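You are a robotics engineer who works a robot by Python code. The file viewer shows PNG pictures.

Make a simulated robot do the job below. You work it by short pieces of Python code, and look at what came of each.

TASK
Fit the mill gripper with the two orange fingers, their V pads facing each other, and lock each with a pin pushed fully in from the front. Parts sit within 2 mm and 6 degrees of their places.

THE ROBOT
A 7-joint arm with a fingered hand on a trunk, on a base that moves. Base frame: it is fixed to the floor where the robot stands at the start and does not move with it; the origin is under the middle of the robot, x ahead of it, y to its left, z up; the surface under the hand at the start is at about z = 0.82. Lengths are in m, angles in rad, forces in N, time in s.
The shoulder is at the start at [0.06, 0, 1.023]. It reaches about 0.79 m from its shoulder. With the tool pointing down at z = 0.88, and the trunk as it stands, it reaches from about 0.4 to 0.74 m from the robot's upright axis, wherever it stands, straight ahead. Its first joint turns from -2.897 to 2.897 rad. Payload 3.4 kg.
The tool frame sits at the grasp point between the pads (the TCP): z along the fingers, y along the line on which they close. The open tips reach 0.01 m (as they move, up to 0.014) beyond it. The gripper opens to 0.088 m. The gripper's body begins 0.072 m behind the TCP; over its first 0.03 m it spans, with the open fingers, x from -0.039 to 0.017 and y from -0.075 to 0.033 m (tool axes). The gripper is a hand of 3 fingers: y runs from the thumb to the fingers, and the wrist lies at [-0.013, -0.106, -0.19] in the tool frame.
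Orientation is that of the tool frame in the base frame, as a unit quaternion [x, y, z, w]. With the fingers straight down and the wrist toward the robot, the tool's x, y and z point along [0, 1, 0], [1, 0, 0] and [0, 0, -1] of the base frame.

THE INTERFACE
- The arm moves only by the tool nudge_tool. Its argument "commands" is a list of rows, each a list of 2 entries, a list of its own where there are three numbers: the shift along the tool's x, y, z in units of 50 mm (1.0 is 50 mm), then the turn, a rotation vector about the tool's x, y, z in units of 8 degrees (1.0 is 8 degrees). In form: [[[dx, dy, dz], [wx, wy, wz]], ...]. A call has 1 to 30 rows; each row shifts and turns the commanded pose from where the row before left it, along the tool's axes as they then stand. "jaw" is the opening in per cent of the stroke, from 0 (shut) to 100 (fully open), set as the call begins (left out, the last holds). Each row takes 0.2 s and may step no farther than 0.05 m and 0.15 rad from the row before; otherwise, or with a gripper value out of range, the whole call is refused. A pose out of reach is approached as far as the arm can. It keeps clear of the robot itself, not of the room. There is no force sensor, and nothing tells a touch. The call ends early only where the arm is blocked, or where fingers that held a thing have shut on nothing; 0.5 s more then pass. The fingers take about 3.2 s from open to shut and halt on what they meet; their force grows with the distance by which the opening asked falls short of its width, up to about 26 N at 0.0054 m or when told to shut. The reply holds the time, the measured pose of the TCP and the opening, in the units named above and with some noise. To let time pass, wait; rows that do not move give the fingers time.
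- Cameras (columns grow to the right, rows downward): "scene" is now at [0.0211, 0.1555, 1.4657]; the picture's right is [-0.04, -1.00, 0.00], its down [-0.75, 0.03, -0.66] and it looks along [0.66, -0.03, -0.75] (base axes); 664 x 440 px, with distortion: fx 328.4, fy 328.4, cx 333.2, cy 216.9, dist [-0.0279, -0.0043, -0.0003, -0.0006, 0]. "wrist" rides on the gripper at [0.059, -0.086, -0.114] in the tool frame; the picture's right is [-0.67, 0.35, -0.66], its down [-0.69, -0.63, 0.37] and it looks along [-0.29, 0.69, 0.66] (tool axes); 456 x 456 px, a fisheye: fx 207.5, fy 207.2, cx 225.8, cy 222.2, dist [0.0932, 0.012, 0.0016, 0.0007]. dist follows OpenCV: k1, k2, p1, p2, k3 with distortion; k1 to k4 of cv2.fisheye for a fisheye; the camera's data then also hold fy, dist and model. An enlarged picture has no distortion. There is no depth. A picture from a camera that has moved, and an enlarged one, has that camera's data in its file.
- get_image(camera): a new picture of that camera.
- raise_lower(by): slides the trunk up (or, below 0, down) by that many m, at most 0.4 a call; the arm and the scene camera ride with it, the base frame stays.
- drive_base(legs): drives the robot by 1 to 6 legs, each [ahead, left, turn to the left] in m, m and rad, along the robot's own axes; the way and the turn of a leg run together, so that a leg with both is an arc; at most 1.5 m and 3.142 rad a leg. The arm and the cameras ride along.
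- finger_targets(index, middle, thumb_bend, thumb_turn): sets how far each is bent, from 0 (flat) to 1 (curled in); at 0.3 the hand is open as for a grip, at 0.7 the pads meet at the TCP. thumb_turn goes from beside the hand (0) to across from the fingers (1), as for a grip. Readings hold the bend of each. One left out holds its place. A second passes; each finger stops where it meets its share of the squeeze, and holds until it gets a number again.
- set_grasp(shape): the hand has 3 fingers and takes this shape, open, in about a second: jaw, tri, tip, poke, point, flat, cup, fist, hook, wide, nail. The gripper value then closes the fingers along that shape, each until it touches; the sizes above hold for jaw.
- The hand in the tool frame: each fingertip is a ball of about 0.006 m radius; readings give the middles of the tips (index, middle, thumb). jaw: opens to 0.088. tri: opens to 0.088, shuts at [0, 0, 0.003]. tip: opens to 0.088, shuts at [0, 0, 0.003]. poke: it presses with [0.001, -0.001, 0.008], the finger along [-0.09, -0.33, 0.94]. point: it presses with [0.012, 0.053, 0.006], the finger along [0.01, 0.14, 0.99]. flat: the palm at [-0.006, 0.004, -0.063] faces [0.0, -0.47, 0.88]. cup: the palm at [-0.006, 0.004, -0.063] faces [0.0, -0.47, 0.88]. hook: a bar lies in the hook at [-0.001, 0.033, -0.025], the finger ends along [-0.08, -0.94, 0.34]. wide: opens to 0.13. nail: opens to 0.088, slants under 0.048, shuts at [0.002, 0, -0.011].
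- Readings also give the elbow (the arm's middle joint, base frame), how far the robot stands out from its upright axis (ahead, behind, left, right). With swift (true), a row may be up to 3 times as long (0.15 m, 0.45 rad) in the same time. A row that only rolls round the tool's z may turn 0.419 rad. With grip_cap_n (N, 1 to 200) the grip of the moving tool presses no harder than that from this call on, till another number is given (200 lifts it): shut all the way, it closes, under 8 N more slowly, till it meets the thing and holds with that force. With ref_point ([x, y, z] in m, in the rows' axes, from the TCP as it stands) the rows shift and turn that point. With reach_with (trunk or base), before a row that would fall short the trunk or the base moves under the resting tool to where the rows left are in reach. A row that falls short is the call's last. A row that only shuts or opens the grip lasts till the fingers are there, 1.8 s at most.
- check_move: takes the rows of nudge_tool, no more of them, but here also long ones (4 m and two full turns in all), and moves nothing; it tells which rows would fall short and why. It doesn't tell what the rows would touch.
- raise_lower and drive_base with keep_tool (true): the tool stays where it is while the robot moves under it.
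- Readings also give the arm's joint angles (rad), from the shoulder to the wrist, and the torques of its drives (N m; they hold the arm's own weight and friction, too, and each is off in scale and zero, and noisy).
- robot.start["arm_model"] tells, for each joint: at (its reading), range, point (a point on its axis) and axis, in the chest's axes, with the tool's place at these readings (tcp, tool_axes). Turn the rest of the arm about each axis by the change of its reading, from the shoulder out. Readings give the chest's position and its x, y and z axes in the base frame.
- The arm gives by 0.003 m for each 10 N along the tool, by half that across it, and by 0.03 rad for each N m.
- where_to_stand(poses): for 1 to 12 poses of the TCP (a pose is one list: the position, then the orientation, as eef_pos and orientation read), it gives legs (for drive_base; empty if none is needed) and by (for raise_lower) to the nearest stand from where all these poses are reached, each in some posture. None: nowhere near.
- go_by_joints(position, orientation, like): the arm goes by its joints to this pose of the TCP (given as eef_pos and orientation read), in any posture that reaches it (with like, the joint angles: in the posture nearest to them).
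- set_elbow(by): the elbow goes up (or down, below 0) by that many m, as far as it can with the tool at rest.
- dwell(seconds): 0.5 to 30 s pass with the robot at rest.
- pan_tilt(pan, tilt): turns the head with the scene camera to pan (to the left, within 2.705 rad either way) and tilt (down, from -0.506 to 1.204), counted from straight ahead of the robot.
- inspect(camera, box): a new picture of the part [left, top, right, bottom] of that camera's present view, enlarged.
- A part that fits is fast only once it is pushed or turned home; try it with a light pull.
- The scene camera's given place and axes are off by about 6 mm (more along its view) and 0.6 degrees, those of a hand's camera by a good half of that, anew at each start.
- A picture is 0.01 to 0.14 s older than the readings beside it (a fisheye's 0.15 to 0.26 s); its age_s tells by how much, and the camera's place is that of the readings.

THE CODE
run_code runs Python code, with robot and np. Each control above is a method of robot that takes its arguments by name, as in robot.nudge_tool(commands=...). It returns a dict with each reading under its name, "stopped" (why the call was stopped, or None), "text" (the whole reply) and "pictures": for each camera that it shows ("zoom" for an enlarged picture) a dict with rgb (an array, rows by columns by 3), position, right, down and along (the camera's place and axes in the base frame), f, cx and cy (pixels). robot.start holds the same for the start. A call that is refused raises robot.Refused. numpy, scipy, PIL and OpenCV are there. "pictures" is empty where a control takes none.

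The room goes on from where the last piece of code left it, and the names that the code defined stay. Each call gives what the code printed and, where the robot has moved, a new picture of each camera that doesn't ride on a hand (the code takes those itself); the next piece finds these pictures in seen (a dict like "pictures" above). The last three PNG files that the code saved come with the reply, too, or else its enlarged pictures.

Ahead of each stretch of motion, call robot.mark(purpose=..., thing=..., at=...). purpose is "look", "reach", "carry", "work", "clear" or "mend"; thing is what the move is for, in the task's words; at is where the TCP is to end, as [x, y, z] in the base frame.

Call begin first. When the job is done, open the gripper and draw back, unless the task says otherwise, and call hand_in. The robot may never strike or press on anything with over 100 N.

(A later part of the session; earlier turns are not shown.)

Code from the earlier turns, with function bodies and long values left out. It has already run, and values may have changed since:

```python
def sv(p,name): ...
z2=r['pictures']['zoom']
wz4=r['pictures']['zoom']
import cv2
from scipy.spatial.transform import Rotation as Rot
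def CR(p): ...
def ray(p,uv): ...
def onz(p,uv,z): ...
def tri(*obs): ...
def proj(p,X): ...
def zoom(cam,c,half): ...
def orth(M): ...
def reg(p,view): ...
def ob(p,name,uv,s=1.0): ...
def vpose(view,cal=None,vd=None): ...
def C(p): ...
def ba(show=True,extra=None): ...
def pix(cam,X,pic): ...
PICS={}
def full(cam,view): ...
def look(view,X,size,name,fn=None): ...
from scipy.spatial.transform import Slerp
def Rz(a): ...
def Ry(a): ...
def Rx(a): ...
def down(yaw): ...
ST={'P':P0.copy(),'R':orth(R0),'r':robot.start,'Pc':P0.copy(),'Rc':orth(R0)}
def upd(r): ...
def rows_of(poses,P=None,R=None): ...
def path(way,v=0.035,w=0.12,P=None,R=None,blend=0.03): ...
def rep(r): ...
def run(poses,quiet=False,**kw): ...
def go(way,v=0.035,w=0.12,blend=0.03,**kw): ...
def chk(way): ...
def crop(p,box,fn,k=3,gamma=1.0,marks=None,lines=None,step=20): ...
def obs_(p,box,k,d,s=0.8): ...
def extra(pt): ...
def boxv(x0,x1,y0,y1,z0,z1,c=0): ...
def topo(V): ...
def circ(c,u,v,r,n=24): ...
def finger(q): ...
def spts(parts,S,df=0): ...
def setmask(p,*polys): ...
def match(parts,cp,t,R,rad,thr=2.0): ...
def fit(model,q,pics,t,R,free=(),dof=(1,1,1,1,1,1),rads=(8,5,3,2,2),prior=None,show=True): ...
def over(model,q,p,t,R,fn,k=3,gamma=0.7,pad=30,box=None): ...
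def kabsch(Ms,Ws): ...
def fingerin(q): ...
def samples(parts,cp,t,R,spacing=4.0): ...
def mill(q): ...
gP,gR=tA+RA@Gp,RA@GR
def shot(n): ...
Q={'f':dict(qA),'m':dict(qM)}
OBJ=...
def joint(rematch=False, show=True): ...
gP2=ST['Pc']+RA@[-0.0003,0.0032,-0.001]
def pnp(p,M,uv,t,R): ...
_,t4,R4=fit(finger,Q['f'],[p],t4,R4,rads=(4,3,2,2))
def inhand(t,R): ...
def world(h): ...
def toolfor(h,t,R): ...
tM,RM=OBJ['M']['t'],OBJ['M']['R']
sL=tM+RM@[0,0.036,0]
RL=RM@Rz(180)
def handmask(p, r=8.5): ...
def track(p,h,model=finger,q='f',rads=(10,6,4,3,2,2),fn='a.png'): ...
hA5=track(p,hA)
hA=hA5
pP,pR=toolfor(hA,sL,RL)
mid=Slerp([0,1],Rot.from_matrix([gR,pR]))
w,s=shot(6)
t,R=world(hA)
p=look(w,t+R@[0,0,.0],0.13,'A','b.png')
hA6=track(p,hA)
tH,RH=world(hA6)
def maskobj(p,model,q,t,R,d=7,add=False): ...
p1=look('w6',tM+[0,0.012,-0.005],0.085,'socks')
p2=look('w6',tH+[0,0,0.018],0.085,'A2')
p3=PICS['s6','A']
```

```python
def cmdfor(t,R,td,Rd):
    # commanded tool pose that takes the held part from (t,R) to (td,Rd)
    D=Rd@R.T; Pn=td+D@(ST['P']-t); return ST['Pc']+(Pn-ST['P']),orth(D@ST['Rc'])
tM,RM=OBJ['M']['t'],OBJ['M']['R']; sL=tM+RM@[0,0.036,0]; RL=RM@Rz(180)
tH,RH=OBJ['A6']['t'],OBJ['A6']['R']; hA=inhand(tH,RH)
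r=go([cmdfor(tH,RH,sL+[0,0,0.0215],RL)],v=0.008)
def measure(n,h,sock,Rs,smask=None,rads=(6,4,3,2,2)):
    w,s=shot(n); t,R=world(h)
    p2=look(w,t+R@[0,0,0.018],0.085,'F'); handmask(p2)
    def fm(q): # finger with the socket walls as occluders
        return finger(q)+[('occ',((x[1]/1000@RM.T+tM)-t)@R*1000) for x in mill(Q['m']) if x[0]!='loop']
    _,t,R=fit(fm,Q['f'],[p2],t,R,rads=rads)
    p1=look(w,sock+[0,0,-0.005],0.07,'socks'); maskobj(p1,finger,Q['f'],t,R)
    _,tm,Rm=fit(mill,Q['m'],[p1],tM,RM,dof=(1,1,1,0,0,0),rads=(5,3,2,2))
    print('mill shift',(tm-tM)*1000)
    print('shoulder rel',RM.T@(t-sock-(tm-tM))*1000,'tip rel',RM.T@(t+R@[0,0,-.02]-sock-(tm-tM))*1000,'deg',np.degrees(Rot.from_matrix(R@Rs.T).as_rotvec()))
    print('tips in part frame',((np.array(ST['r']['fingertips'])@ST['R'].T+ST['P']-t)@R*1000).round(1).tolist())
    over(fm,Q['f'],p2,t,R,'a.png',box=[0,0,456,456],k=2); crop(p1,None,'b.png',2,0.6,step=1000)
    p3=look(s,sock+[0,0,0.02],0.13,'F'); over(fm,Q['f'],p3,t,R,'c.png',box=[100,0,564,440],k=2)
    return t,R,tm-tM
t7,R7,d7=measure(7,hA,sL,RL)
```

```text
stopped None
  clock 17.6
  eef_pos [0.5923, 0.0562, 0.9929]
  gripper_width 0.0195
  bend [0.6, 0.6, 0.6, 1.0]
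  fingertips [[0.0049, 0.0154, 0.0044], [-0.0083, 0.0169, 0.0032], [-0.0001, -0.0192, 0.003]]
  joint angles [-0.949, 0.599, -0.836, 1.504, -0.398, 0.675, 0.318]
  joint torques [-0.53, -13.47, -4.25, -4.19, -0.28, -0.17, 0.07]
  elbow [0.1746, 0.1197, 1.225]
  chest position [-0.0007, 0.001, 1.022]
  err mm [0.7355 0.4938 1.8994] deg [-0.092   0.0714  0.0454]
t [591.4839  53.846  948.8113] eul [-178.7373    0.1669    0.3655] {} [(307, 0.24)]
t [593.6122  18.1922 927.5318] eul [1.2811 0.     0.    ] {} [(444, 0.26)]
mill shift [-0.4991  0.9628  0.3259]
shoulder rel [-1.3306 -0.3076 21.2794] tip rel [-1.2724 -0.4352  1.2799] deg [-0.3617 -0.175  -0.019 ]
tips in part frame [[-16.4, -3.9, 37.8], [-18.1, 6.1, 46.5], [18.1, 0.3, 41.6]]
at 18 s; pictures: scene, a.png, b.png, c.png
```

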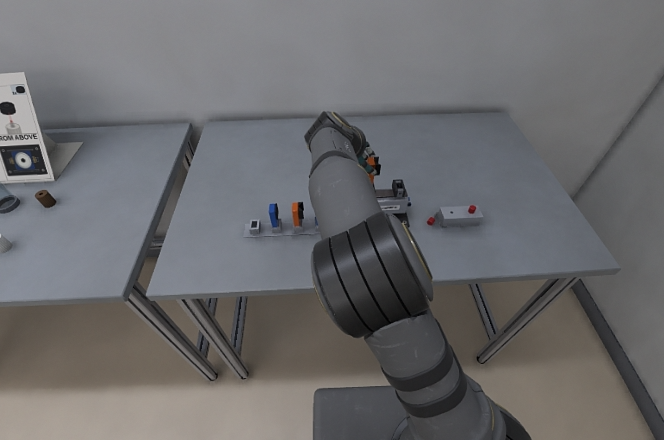

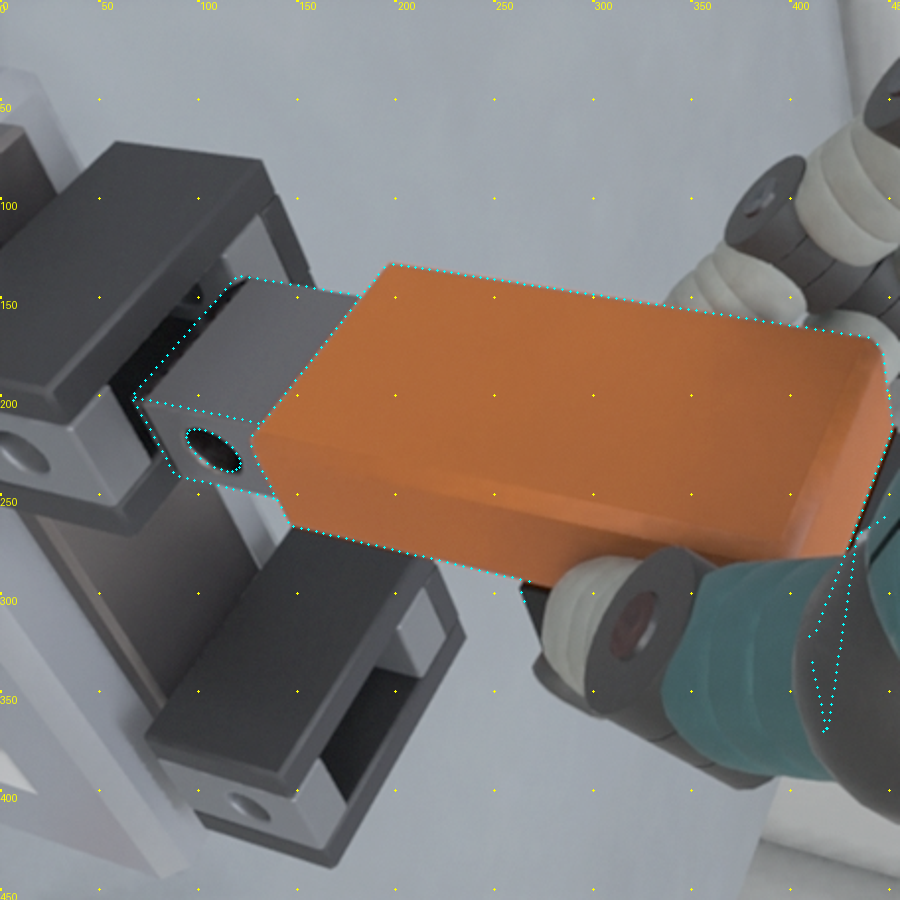

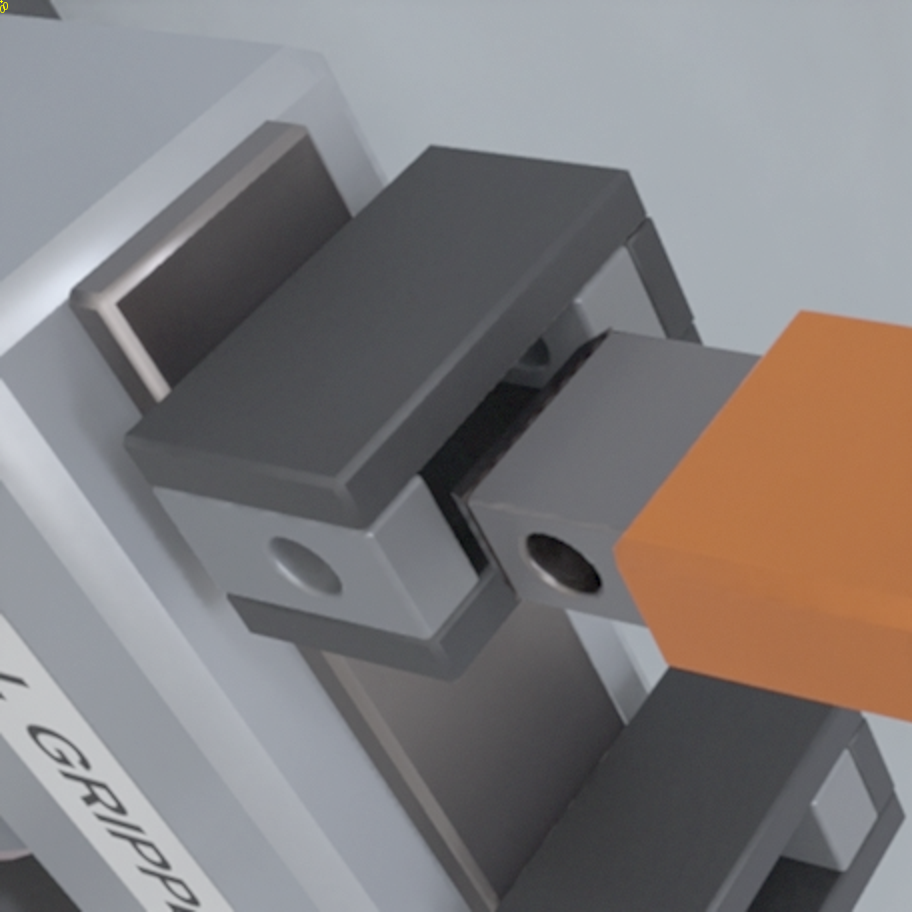

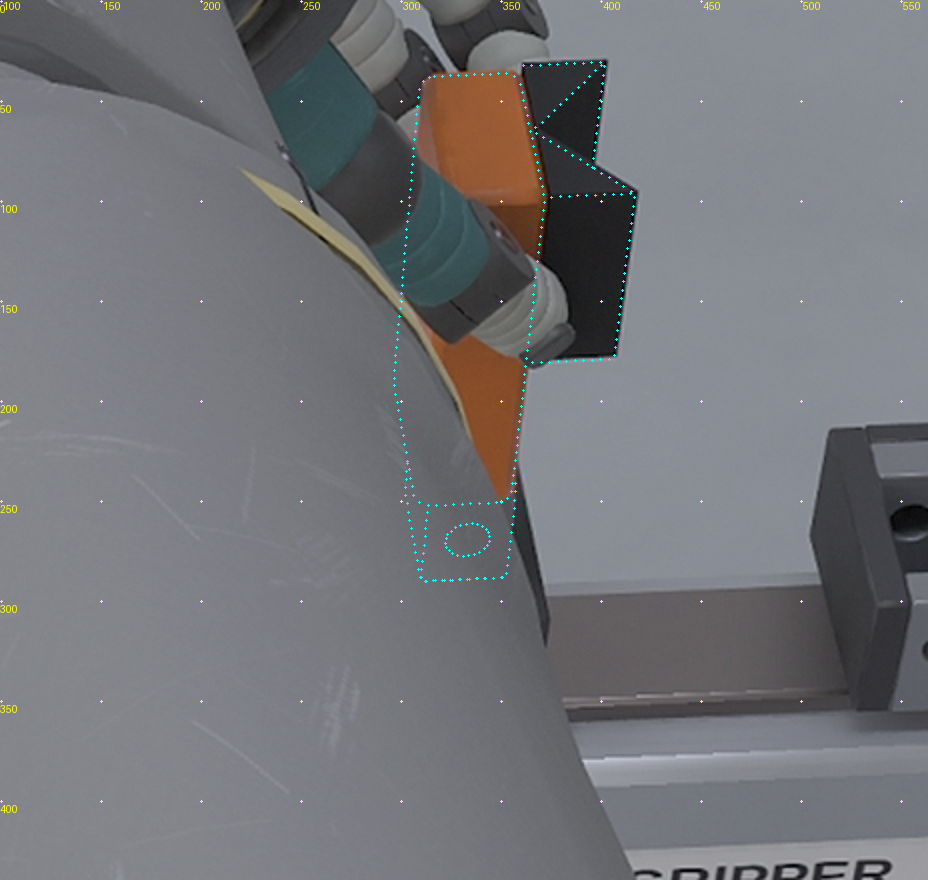

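```python
hA=inhand(t7,R7)
Pc,Rc=ST['Pc'].copy(),ST['Rc'].copy()
r=run([(Pc+[0.0017,0,-0.0003],Rc),(Pc+[0.0017,0,-0.002],Rc),(Pc+[0.0017,0,-0.0045],Rc),(Pc+[0.0017,0,-0.007],Rc),(Pc+[0.0017,0,-0.009],Rc)])
t8,R8,d8=measure(8,hA,sL,RL,rads=(10,6,4,3,2,2))
```

```text
stopped None
  clock 19.0
  eef_pos [0.5945, 0.0549, 0.983]
  gripper_width 0.0196
  bend [0.6, 0.6, 0.6, 1.0]
  fingertips [[0.0049, 0.0154, 0.0044], [-0.0083, 0.0169, 0.0032], [-0.0001, -0.0192, 0.003]]
  joint angles [-0.944, 0.62, -0.833, 1.511, -0.396, 0.653, 0.332]
  joint torques [-0.4, -13.69, -4.17, -3.62, -0.22, -0.25, 0.05]
  elbow [0.1815, 0.1238, 1.2219]
  chest position [-0.0007, 0.001, 1.022]
  err mm [ 1.2355 -0.8062  0.9994] deg [-0.1934  0.0167  0.1483]
t [594.3692  52.4097 939.9355] eul [-178.5632    0.3563    0.3293] {} [(222, 0.24)]
t [594.7805  17.0069 928.1799] eul [1.2811 0.     0.    ] {} [(368, 0.23)]
mill shift [ 0.6693 -0.2226  0.9739]
shoulder rel [ 0.3803 -0.5968 11.7557] tip rel [ 0.505  -0.7114 -8.2436] deg [-0.3207 -0.364   0.1546]
tips in part frame [[-15.8, -4.0, 36.7], [-17.6, 5.9, 45.4], [18.7, 0.1, 40.6]]
at 19 s; pictures: scene, a.png, b.png, c.png
```

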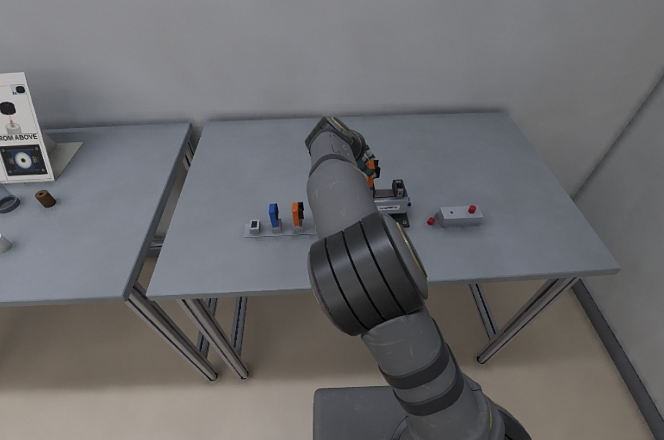

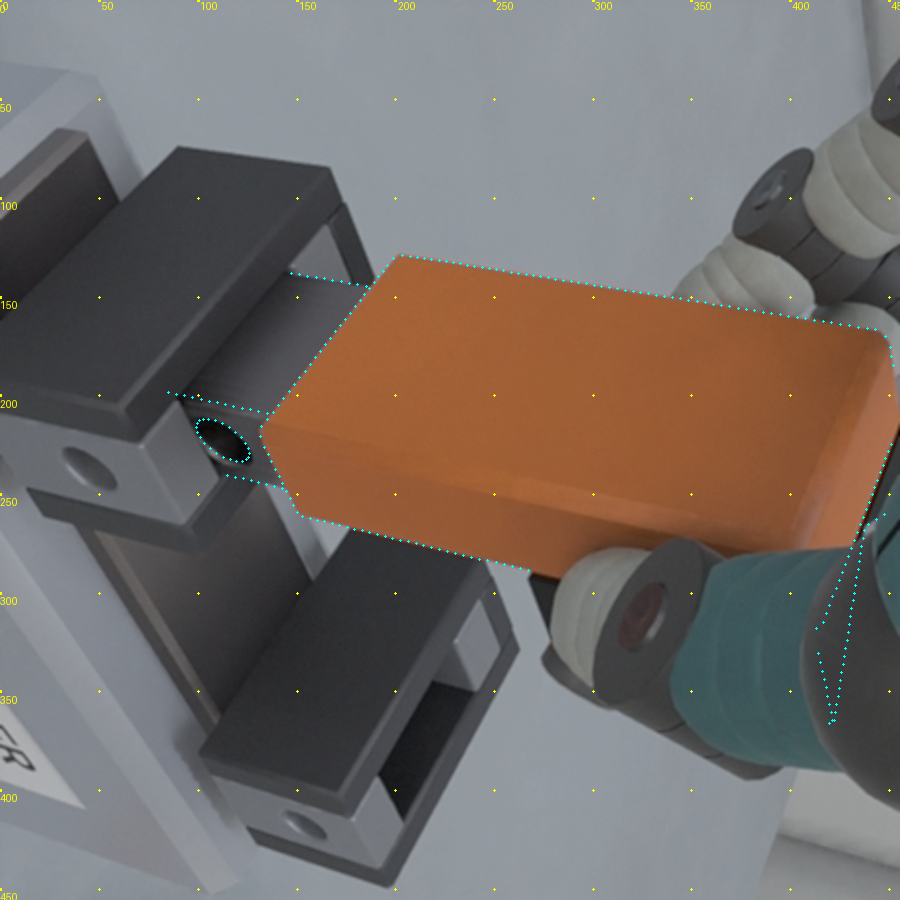

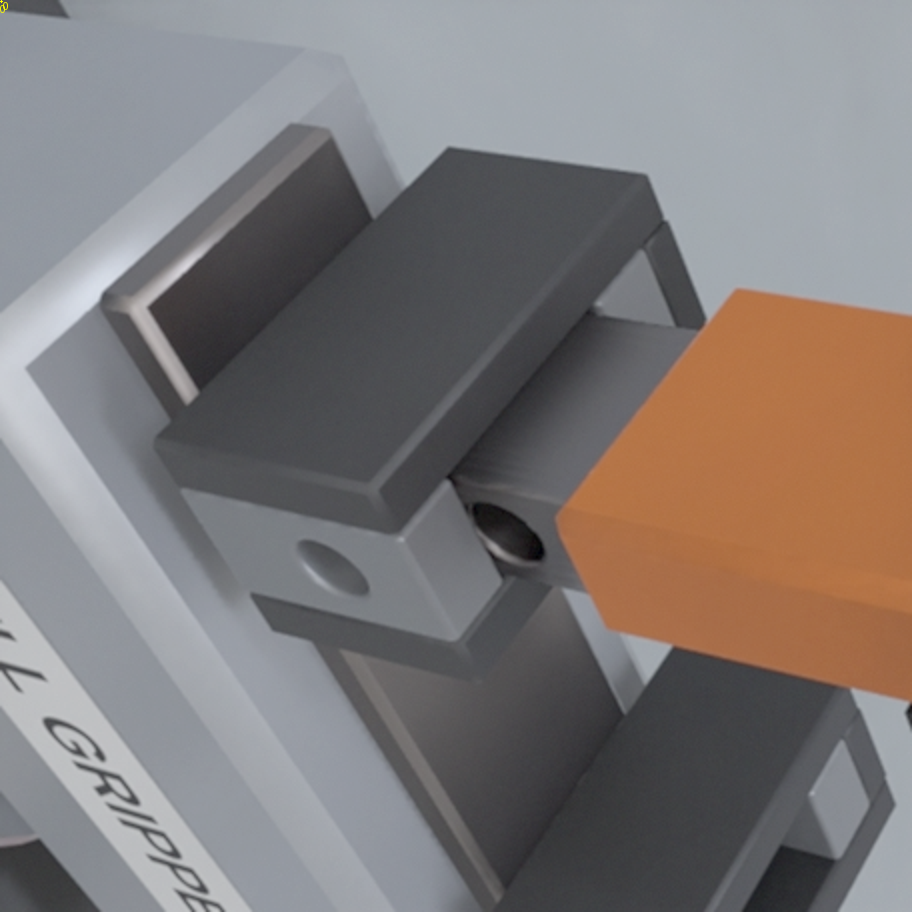

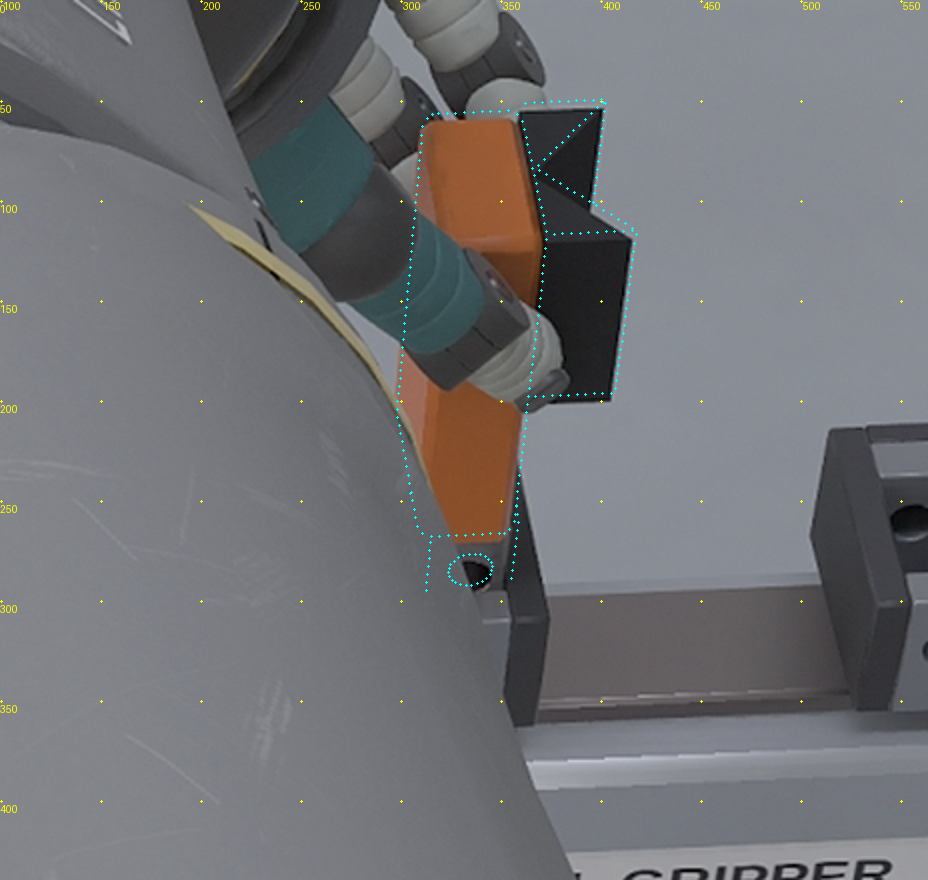

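```python
hA=inhand(t8,R8)
Pc,Rc=ST['Pc'].copy(),ST['Rc'].copy()
robot.mark(purpose='work',thing='orange finger pressed into the left socket',at=(Pc+[0,0,-0.0135]).tolist())
r=run([(Pc+[-0.0003,0.0003,-z],Rc) for z in(0.003,0.007,0.010,0.012,0.0135)])
t9,R9,d9=measure(9,hA,sL,RL,rads=(12,8,6,4,3,2,2))
```

```text
stopped None
  clock 21.3
  eef_pos [0.5936, 0.0537, 0.9706]
  gripper_width 0.0205
  bend [0.6, 0.6, 0.6, 1.0]
  fingertips [[0.0056, 0.017, 0.004], [-0.0088, 0.0166, 0.0042], [0.0002, -0.0181, 0.0018]]
  joint angles [-0.951, 0.641, -0.836, 1.532, -0.401, 0.623, 0.36]
  joint torques [-0.19, -12.62, -2.62, -3.0, 0.11, 0.14, 0.02]
  elbow [0.1827, 0.1254, 1.216]
  chest position [-0.0006, 0.0009, 1.0221]
  err mm [ 0.6355 -2.3062  2.0994] deg [-0.1934  0.0167  0.1483]
t [595.2562  53.5879 927.2948] eul [-178.6817    0.3837    0.5725] {} [(183, 0.17)]
t [594.1197  17.6355 927.634 ] eul [1.2811 0.     0.    ] {} [(226, 0.26)]
mill shift [0.0085 0.4061 0.428 ]
shoulder rel [ 1.94   -0.082  -0.3392] tip rel [  2.0741  -0.2817 -20.3378] deg [-0.5636 -0.3965  0.0353]
tips in part frame [[-15.6, -2.4, 36.9], [-15.5, 9.4, 45.1], [19.4, 1.7, 41.7]]
at 21 s; pictures: scene, a.png, b.png, c.png
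```

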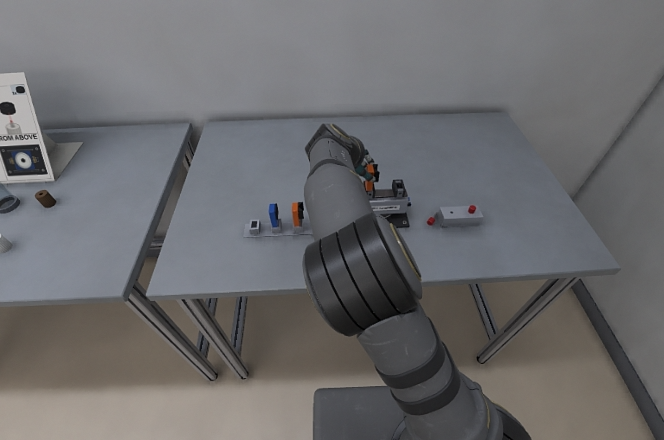

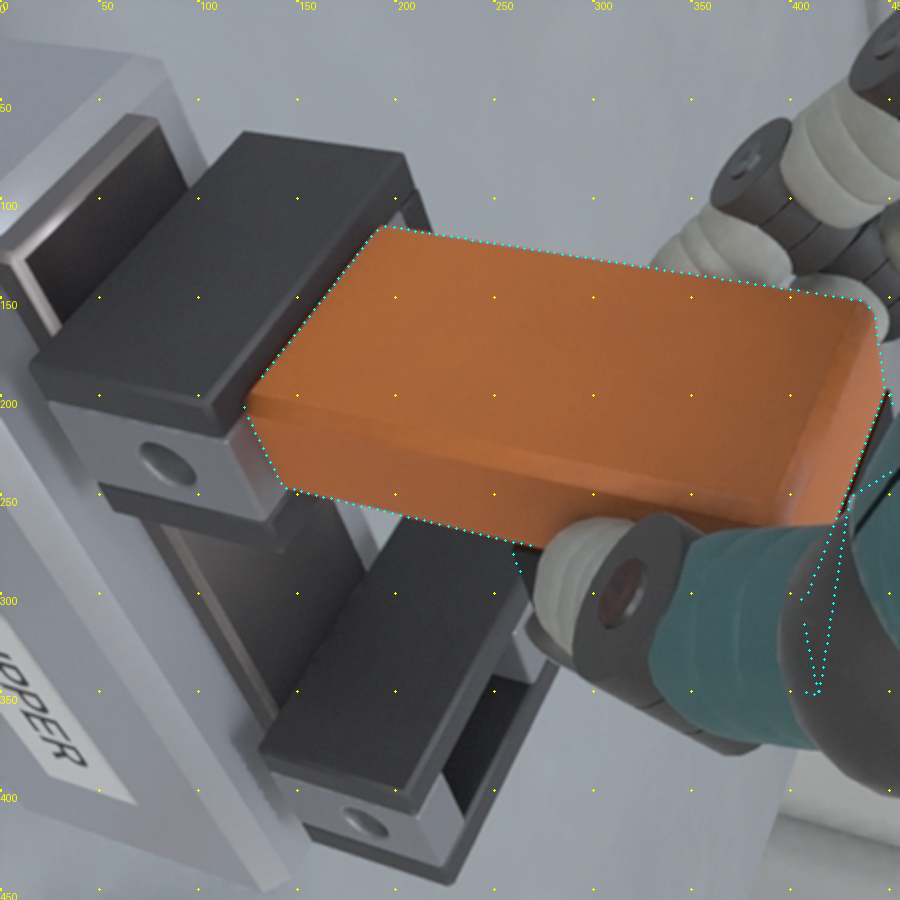

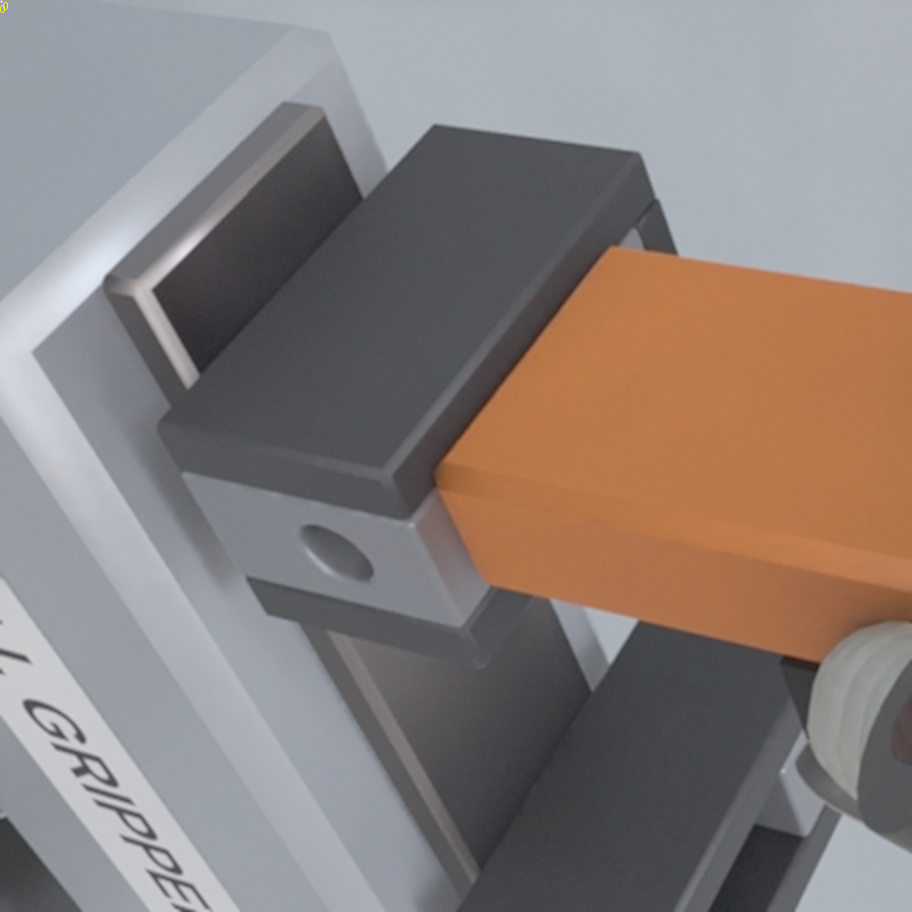

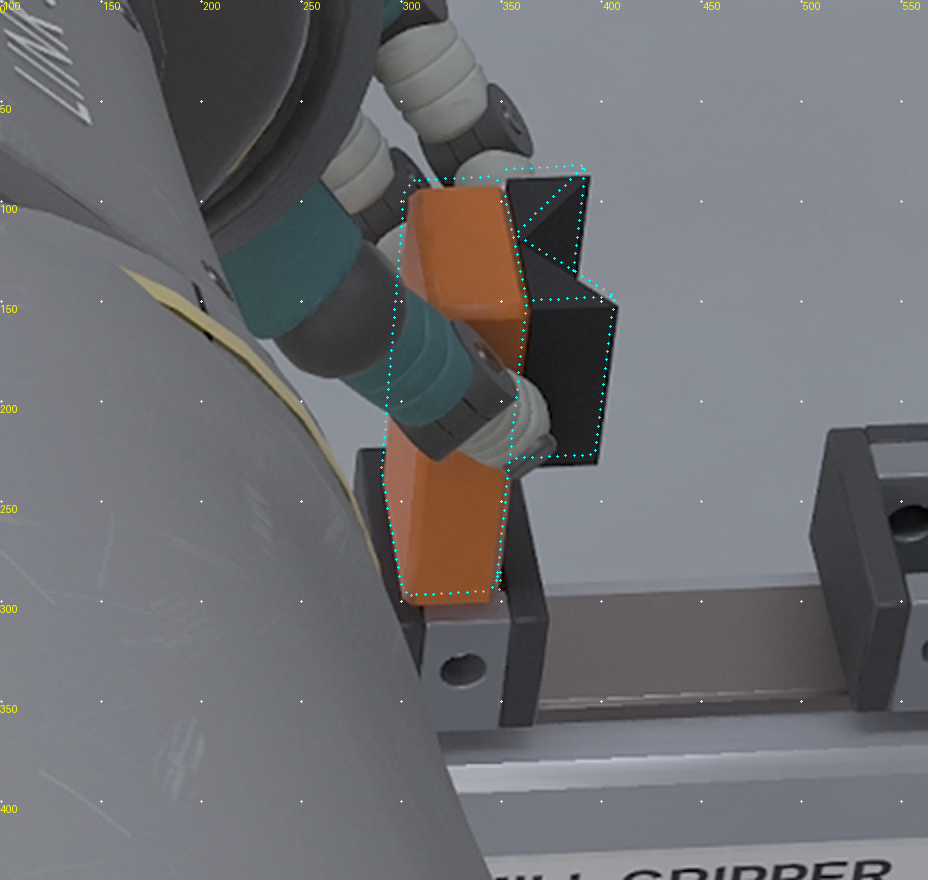

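```python
def intool(X): return ST['R'].T@(X-ST['P'])*1000
p=look('w9',ST['P']+ST['R']@[0,0,-0.015],0.10,'hand'); crop(p,None,'a.png',2,0.7,step=50)
p=look('s9',ST['P']+ST['R']@[0,0,-0.015],0.10,'hand'); crop(p,None,'b.png',2,0.7,step=50)
def blue(q): return [finger(q)[0],('occ',boxv(-14,14,5,9,28,58))]
tB,RB=OBJ['B']['t'],OBJ['B']['R']
for d in(0.054,-0.054): fit(blue,Q['f'],[z2,wz4],tB+RB@[0,d,0],RB,dof=(1,1,0,0,0,0))
```

```text
t [560.4145 176.0585 844.1474] eul [-178.6446   -0.0393   -0.0903] {} [(59, 0.27), (39, 0.02)]
t [557.8152 284.1051 844.3175] eul [-178.6446   -0.0393   -0.0903] {} [(63, 0.24), (41, 0.23)]
at 21 s; pictures: a.png, b.png
```

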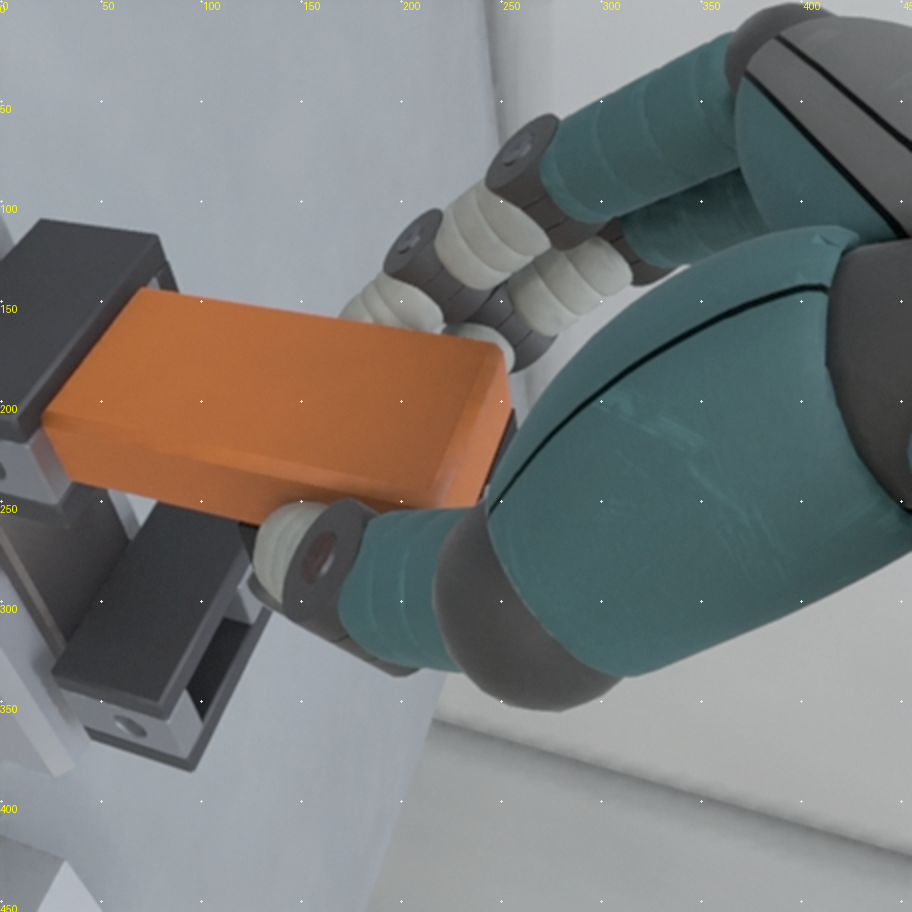

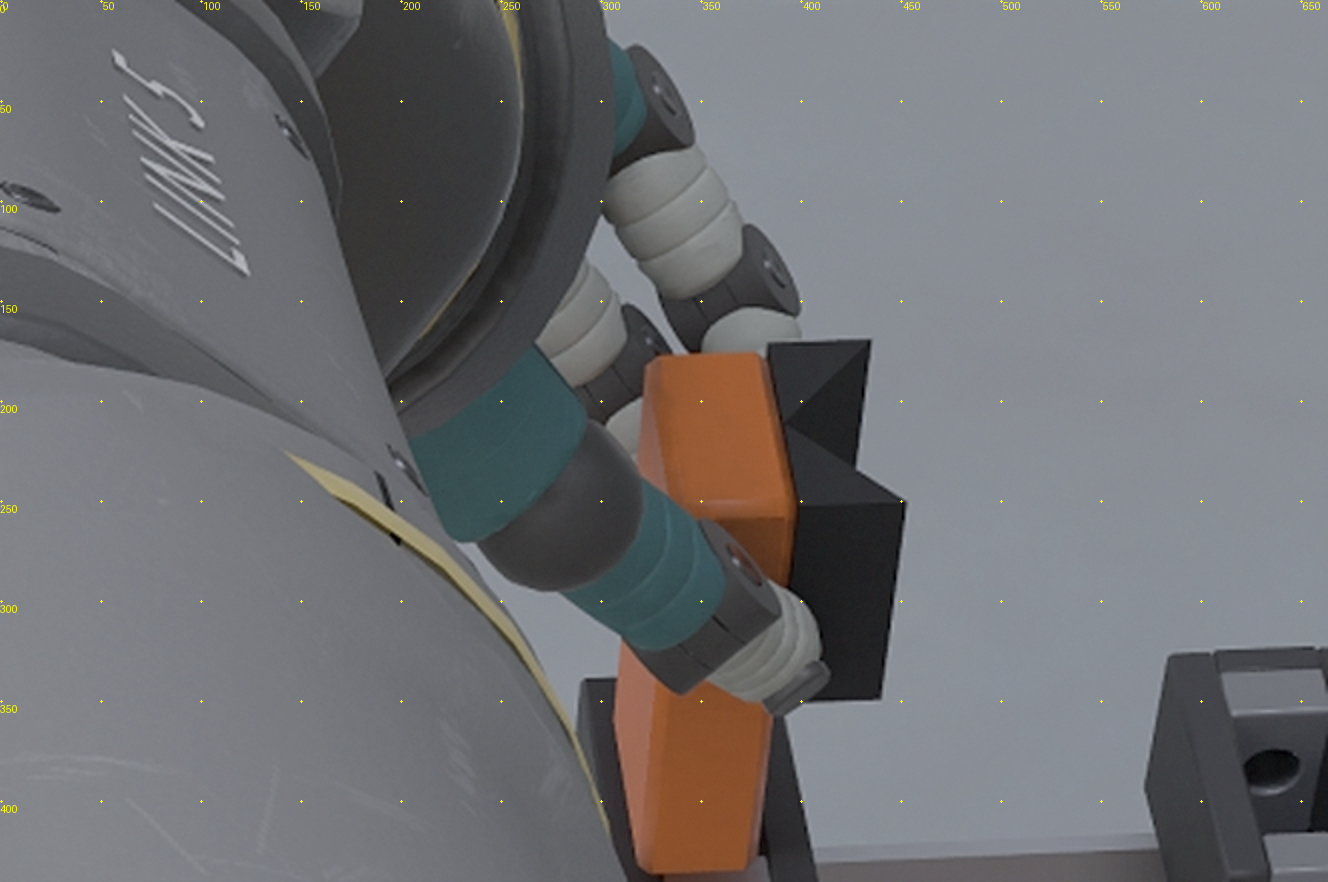

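```python
def ontoolx(p,uv,x):
    o,d=ray(C(p),uv); o=intool(o); d=ST['R'].T@d; X=o+d*(x-o[0])/d[0]; return X
p=PICS['w9','hand']
print('thumb IP',ontoolx(p,(159,278),8),'rim',ontoolx(p,(150,308),8),ontoolx(p,(170,249),8))
print('thumb MCP',ontoolx(p,(272,300),0))
print('index DIP',ontoolx(p,(207,121),13),'rim',ontoolx(p,(218,104),13),'PIP',ontoolx(p,(260,76),15))
p=PICS['s9','hand']
print('thumb IP',ontoolx(p,(370,283),-8),'mid DIP',ontoolx(p,(386,134),-16),'PIP',ontoolx(p,(332,47),-17))
GRB=np.array([[1,0,0],[0,-1,0],[0,0,-1.]]).T; GpB=np.array([0.0005,-0.001,0.050])
RB0=Rz(-178.64); bP,bR=tB+RB0@GpB,RB0@GRB
sR=tM+RM@[0,-0.036,0]; RR=RM.copy()
qP,qR=sR+RR@GpB,RR@GRB
print(bP,qP)
chk([(ST['Pc']+[0,0.02,0.045],ST['Rc']),(bP+[0,0,.06],bR),(bP,bR),(bP+[0,0,.10],bR),([0.56,0.13,1.04],down(0)),(qP+[0,0,.10],qR),(qP,qR)])
```

```text
thumb IP [  8.     -24.9889 -13.895 ] rim [  8.     -32.5457 -15.8477] [  8.     -17.0515 -12.7685]
thumb MCP [  0.     -29.1547 -41.3207]
index DIP [13.     23.653  -9.4913] rim [ 13.      30.3785 -10.7471] PIP [ 15.      29.1169 -29.4088]
thumb IP [ -8.     -29.7547 -19.4173] mid DIP [-16.      24.357   -8.5134] PIP [-17.      33.3585 -31.2133]
[0.5587 0.231  0.8942] [ 0.5954 -0.0198  0.9772]
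would fall short: row 6 (row 6: the arm is stretched; short by 0.005 m and 0.052 rad; another posture of the arm reaches the last pose; with reach_with the robot looks for a place from which the rows are in reach)
fingertips at the last pose, as now bent (base frame): [[0.601, -0.037, 0.974], [0.587, -0.038, 0.974], [0.596, -0.002, 0.976]]
at 21 s; pictures: scene
```

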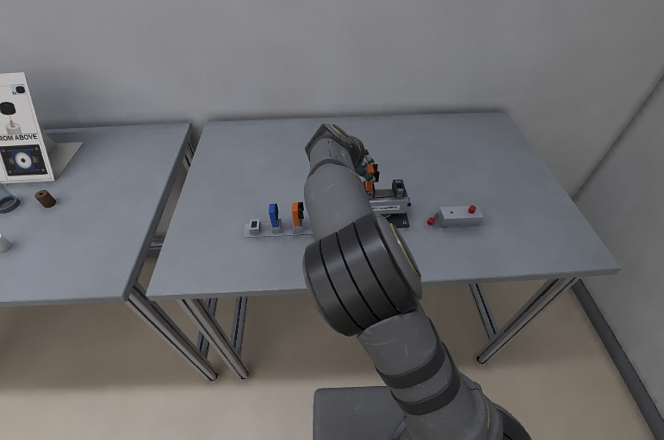

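```python
Pc,Rc=ST['Pc'].copy(),ST['Rc'].copy()
robot.mark(purpose='clear',thing='orange finger in the left socket',at=(Pc+[0,0.02,0.05]).tolist())
r=run([(Pc,Rc)],jaw=46,quiet=True); print(r['gripper_width'])
robot.mark(purpose='reach',thing='orange finger in the rack',at=bP.tolist())
ps=path([(Pc+[0,0.02,0.05],Rc),(bP+[0,-0.02,0.085],bR),(bP+[0,0,0.03],bR)],blend=0.02,w=0.13)
r=run(ps)
w,s=shot(10); p=look(w,tB+[0,0,0.04],0.10,'B','b.png'); handmask(p)
_,t10,R10=fit(fingerin,Q['f'],[p],tB,RB,dof=(1,1,1,0,0,0)); print((t10-tB)*1000); over(fingerin,Q['f'],p,tB,RB,'a.png',box=[0,0,456,456],k=2)
look(s,[0.595,0.018,0.93],0.14,'socks','c.png')
```

```text
0.0401
  stopped None
  clock 26.9
  eef_pos [0.5595, 0.2303, 0.9257]
  gripper_width 0.0399
  bend [0.51, 0.51, 0.52, 1.0]
  fingertips [[0.0047, 0.0276, 0.004], [-0.0094, 0.0269, 0.0041], [-0.0001, -0.0266, 0.0031]]
  joint angles [-0.18, 0.869, 0.106, 0.972, 0.592, 1.211, -1.545]
  joint torques [-0.47, -18.41, 1.28, -3.46, 0.33, -0.06, -0.01]
  elbow [0.2773, 0.0411, 1.1657]
  chest position [0.001, 0.0014, 1.0229]
  err mm [ 0.8078 -0.6621  1.4675] deg [ 0.1159 -0.1132  0.2442]
t [559.9526 232.7053 842.7041] eul [-178.6446   -0.0393   -0.0903] {} [(211, 0.24)]
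[ 0.7368  2.7311 -1.5284]
at 27 s; pictures: scene, b.png, a.png, c.png
```

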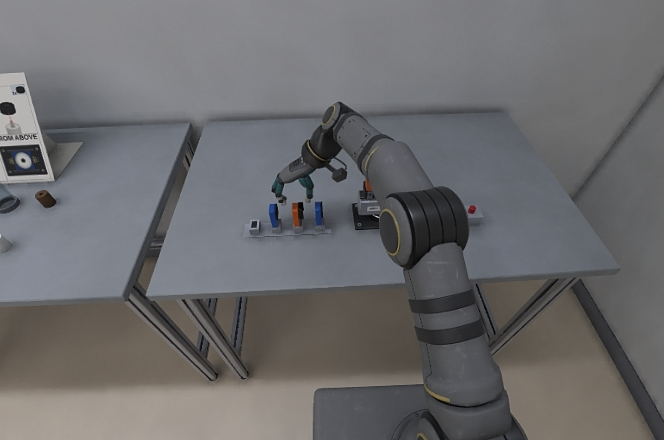

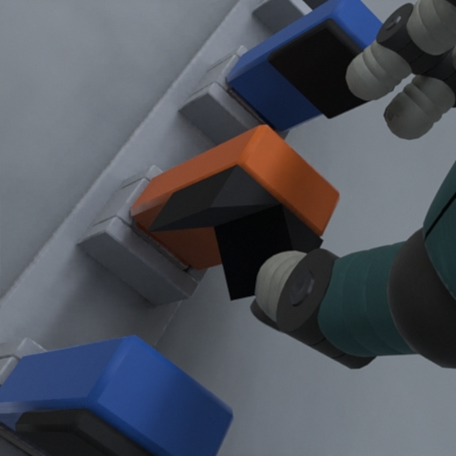

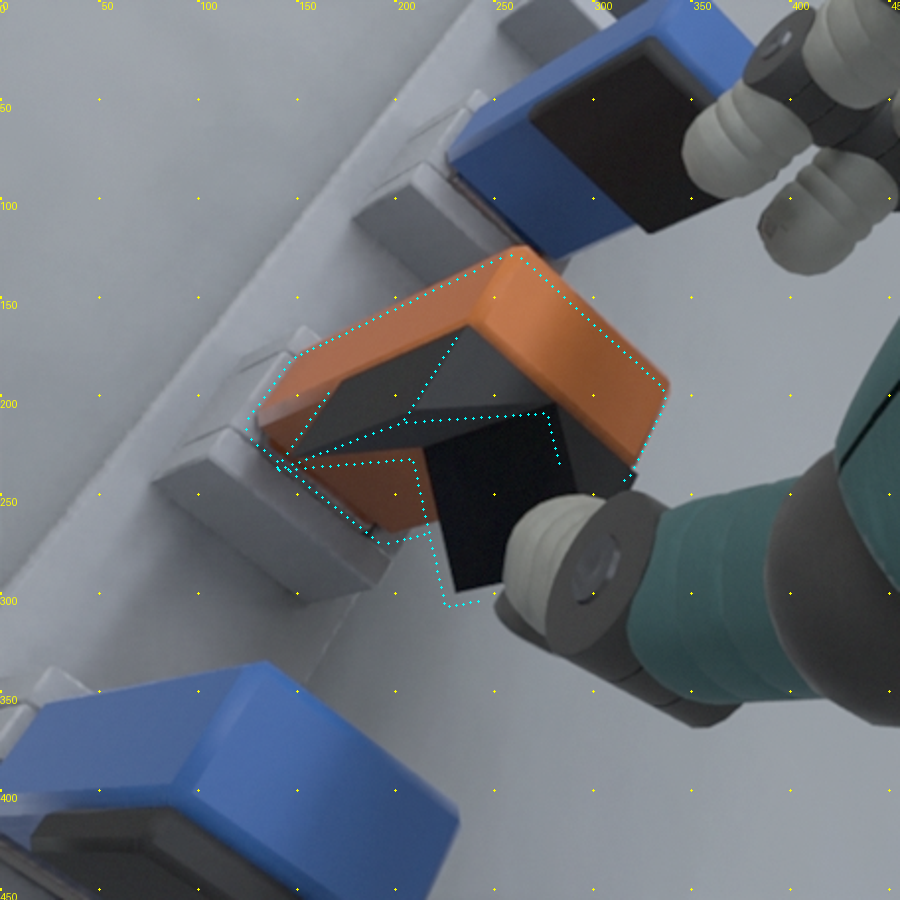

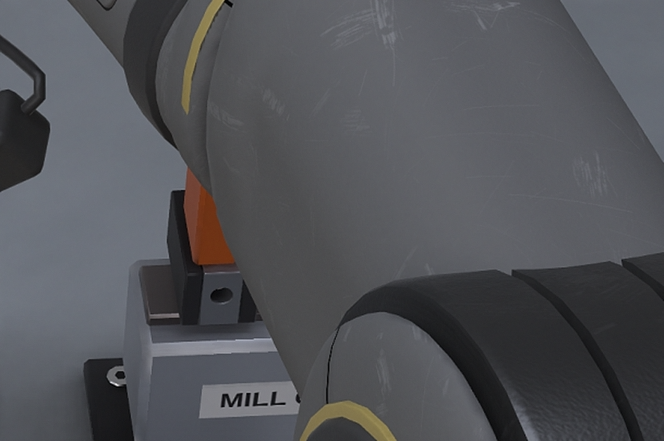

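```python
p=look('s10',tB+[0,0,0.06],0.10,'B')
T10=np.array(ST['r']['fingertips'])@ST['R'].T+ST['P']
crop(p,[130,60,530,400],'a.png',3,0.7,marks=proj(C(p),T10))
print(proj(C(p),T10))
OBJ['B']['pics'].append(PICS['w10','B'])
import inspect as _i
VS=np.array([.0005]*3+[.0015]*3)
joint()
```

```text
[[197.7868 186.6892]
 [203.4302 140.8994]
 [443.7261 156.8177]]
cal {'scene': array([ -1.1372,  -9.0685,   0.6219,  -4.4222, -11.4869,  -4.1309]), 'wrist': array([-0.7173, -3.5877, -0.1547,  7.0234, -2.1072, -0.7313])}
s0 [-0.07  0.   -0.04  0.09 -0.08 -0.15]
s1 [ 0.07 -0.04 -0.04  0.01 -0.    0.27]
s2 [ 0.06 -0.    0.04  0.11 -0.05  0.4 ]
s6 [-0.06  0.01  0.05 -0.27 -0.05 -0.57]
w0 [-0.02  0.14  0.29 -0.45  0.04 -0.8 ]
w1 [-0.   -0.12  1.03  1.46  0.41  0.27]
w10 [-0.06 -0.05 -0.54 -0.2  -0.44  0.33]
w2 [-0.01  0.19 -0.49 -0.49  0.02 -0.1 ]
w6 [ 0.08 -0.19 -0.29 -0.04 -0.11  0.28]
{'W': 13.93, 'yb': -8.92, 'yf': 5.07, 'H': 58.1, 'pw': 13.99, 'pd': 11.98, 'p0': 28.12, 'p1': 58.11, 'tw': 9.54, 'tt': 6.31, 'tl': 18.07, 'hz': -10.02, 'hr': 3.27}
{'s': 35.93, 'ix': 10.42, 'iy': 6.08, 'ox': 16.93, 'oy': 12.13, 'bx': 22.3, 'h': 23.18, 'hz': -9.44, 'hr': 3.37}
A [438.7556 511.6492 830.5524] [173.896   -0.0136 -76.2445] [('w1', 0.26), ('s1', 0.21), ('w2', 0.19), ('s2', 0.16)]
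B [558.4327 230.9693 844.8348] [-178.5523   -0.0493   -0.1727] [('w1', 0.12), ('w0', 0.26), ('s0', 0.2), ('s2', 0.17), ('w10', 0.23)]
M [593.2954  18.542  927.7445] [1.312 0.    0.   ] [('s1', 0.38), ('w0', 0.42), ('s2', 0.37), ('w6', 0.3), ('s6', 0.29)]
A6 [594.9618  56.0196 962.0968] [-178.0253   -0.7733   -2.5721] [('w6', 0.27), ('s6', 0.18)]
at 27 s; pictures: a.png
```

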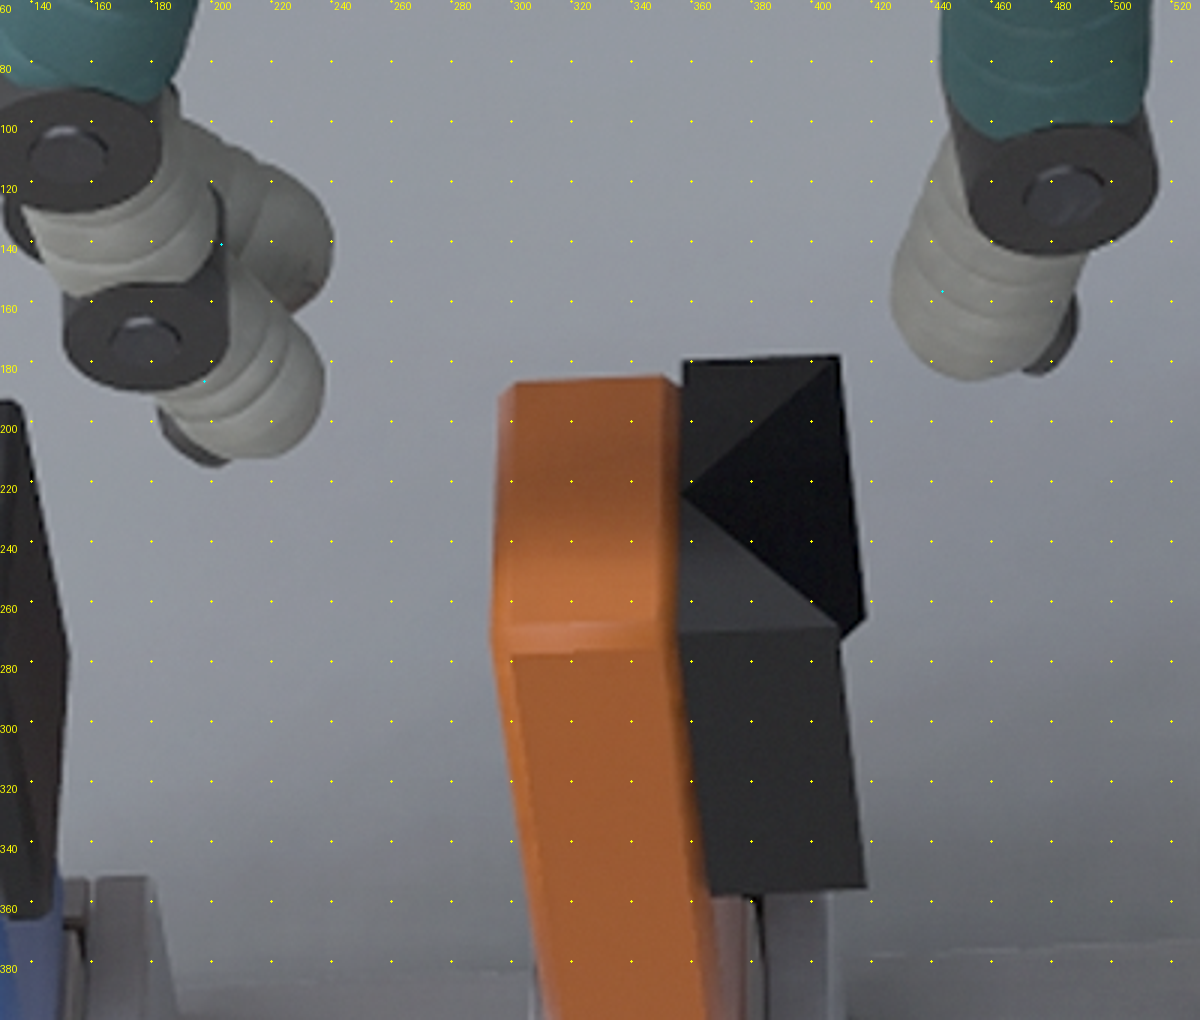

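```python
Pc=ST['Pc'].copy(); bP2=Pc+[-0.0003,0.0032,-0.0325]
robot.mark(purpose='reach',thing='orange finger in the rack',at=bP2.tolist())
r=run([(Pc+[0,0.002,-0.003],bR),(Pc+[-0.0003,0.0032,-0.009],bR),(bP2+[0,0,0.015],bR),(bP2+[0,0,0.007],bR),(bP2+[0,0,0.002],bR),(bP2,bR)],jaw=33)
w,s=shot(11); look(w,tB+[0,0,0.04],0.10,'B','a.png'); look(s,tB+[0,0,0.05],0.10,'B','b.png')
```

```text
stopped None
  clock 28.7
  eef_pos [0.5593, 0.234, 0.892]
  gripper_width 0.029
  bend [0.57, 0.57, 0.57, 1.0]
  fingertips [[0.0049, 0.0194, 0.0041], [-0.009, 0.0206, 0.0028], [0.0003, -0.0211, 0.0021]]
  joint angles [-0.178, 0.909, 0.119, 1.014, 0.597, 1.14, -1.587]
  joint torques [-0.24, -18.63, 1.3, -3.62, 0.3, -0.03, 0.01]
  elbow [0.2806, 0.0464, 1.1562]
  chest position [0.001, 0.0014, 1.0229]
  err mm [ 0.9078 -0.1621  0.2675] deg [0.1146 0.0014 0.2442]
at 29 s; pictures: scene, a.png, b.png
```

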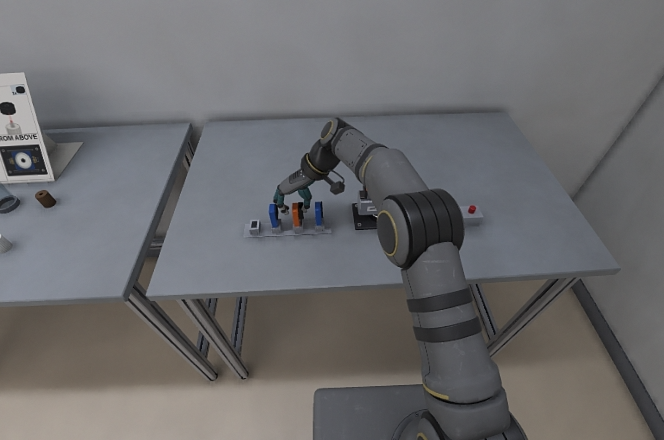

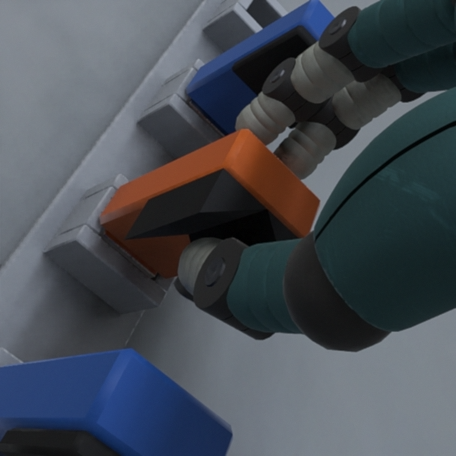

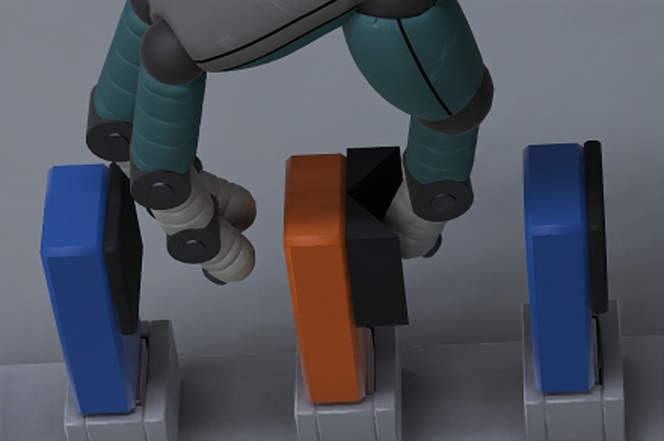

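```python
r=run([(bP2,bR)],jaw=0,grip_cap_n=12)
w,s=shot(12); p=look(w,tB+[0,0,0.035],0.10,'B'); look(s,tB+[0,0,0.05],0.10,'B','b.png')
hB=track(p,inhand(t10,RB),model=fingerin)
```

```text
stopped None
  clock 30.3
  eef_pos [0.5594, 0.2342, 0.8923]
  gripper_width 0.0086
  bend [0.67, 0.67, 0.63, 1.0]
  fingertips [[0.0059, 0.0073, 0.0031], [-0.0093, 0.0101, 0.0037], [0.0, -0.0148, 0.0031]]
  joint angles [-0.178, 0.909, 0.119, 1.014, 0.597, 1.141, -1.587]
  joint torques [0.02, -18.66, 0.79, -3.87, 0.17, 0.05, 0.06]
  elbow [0.2806, 0.0464, 1.1562]
  chest position [0.001, 0.0015, 1.0229]
  err mm [1.0078 0.0379 0.5675] deg [0.1146 0.0014 0.2442]
t [557.2748 228.8273 843.7491] eul [-175.363    -0.8582    0.7971] {} [(178, 0.31)]
in-hand change mm [ 2.7853 -3.7994 -1.0527] deg [ 0.907   0.8037 -3.2869]
tips in part frame [[3.6, -12.2, 45.6], [-11.7, -14.2, 45.3], [-1.1, 10.2, 45.3]]
at 30 s; pictures: scene, b.png, a.png
```

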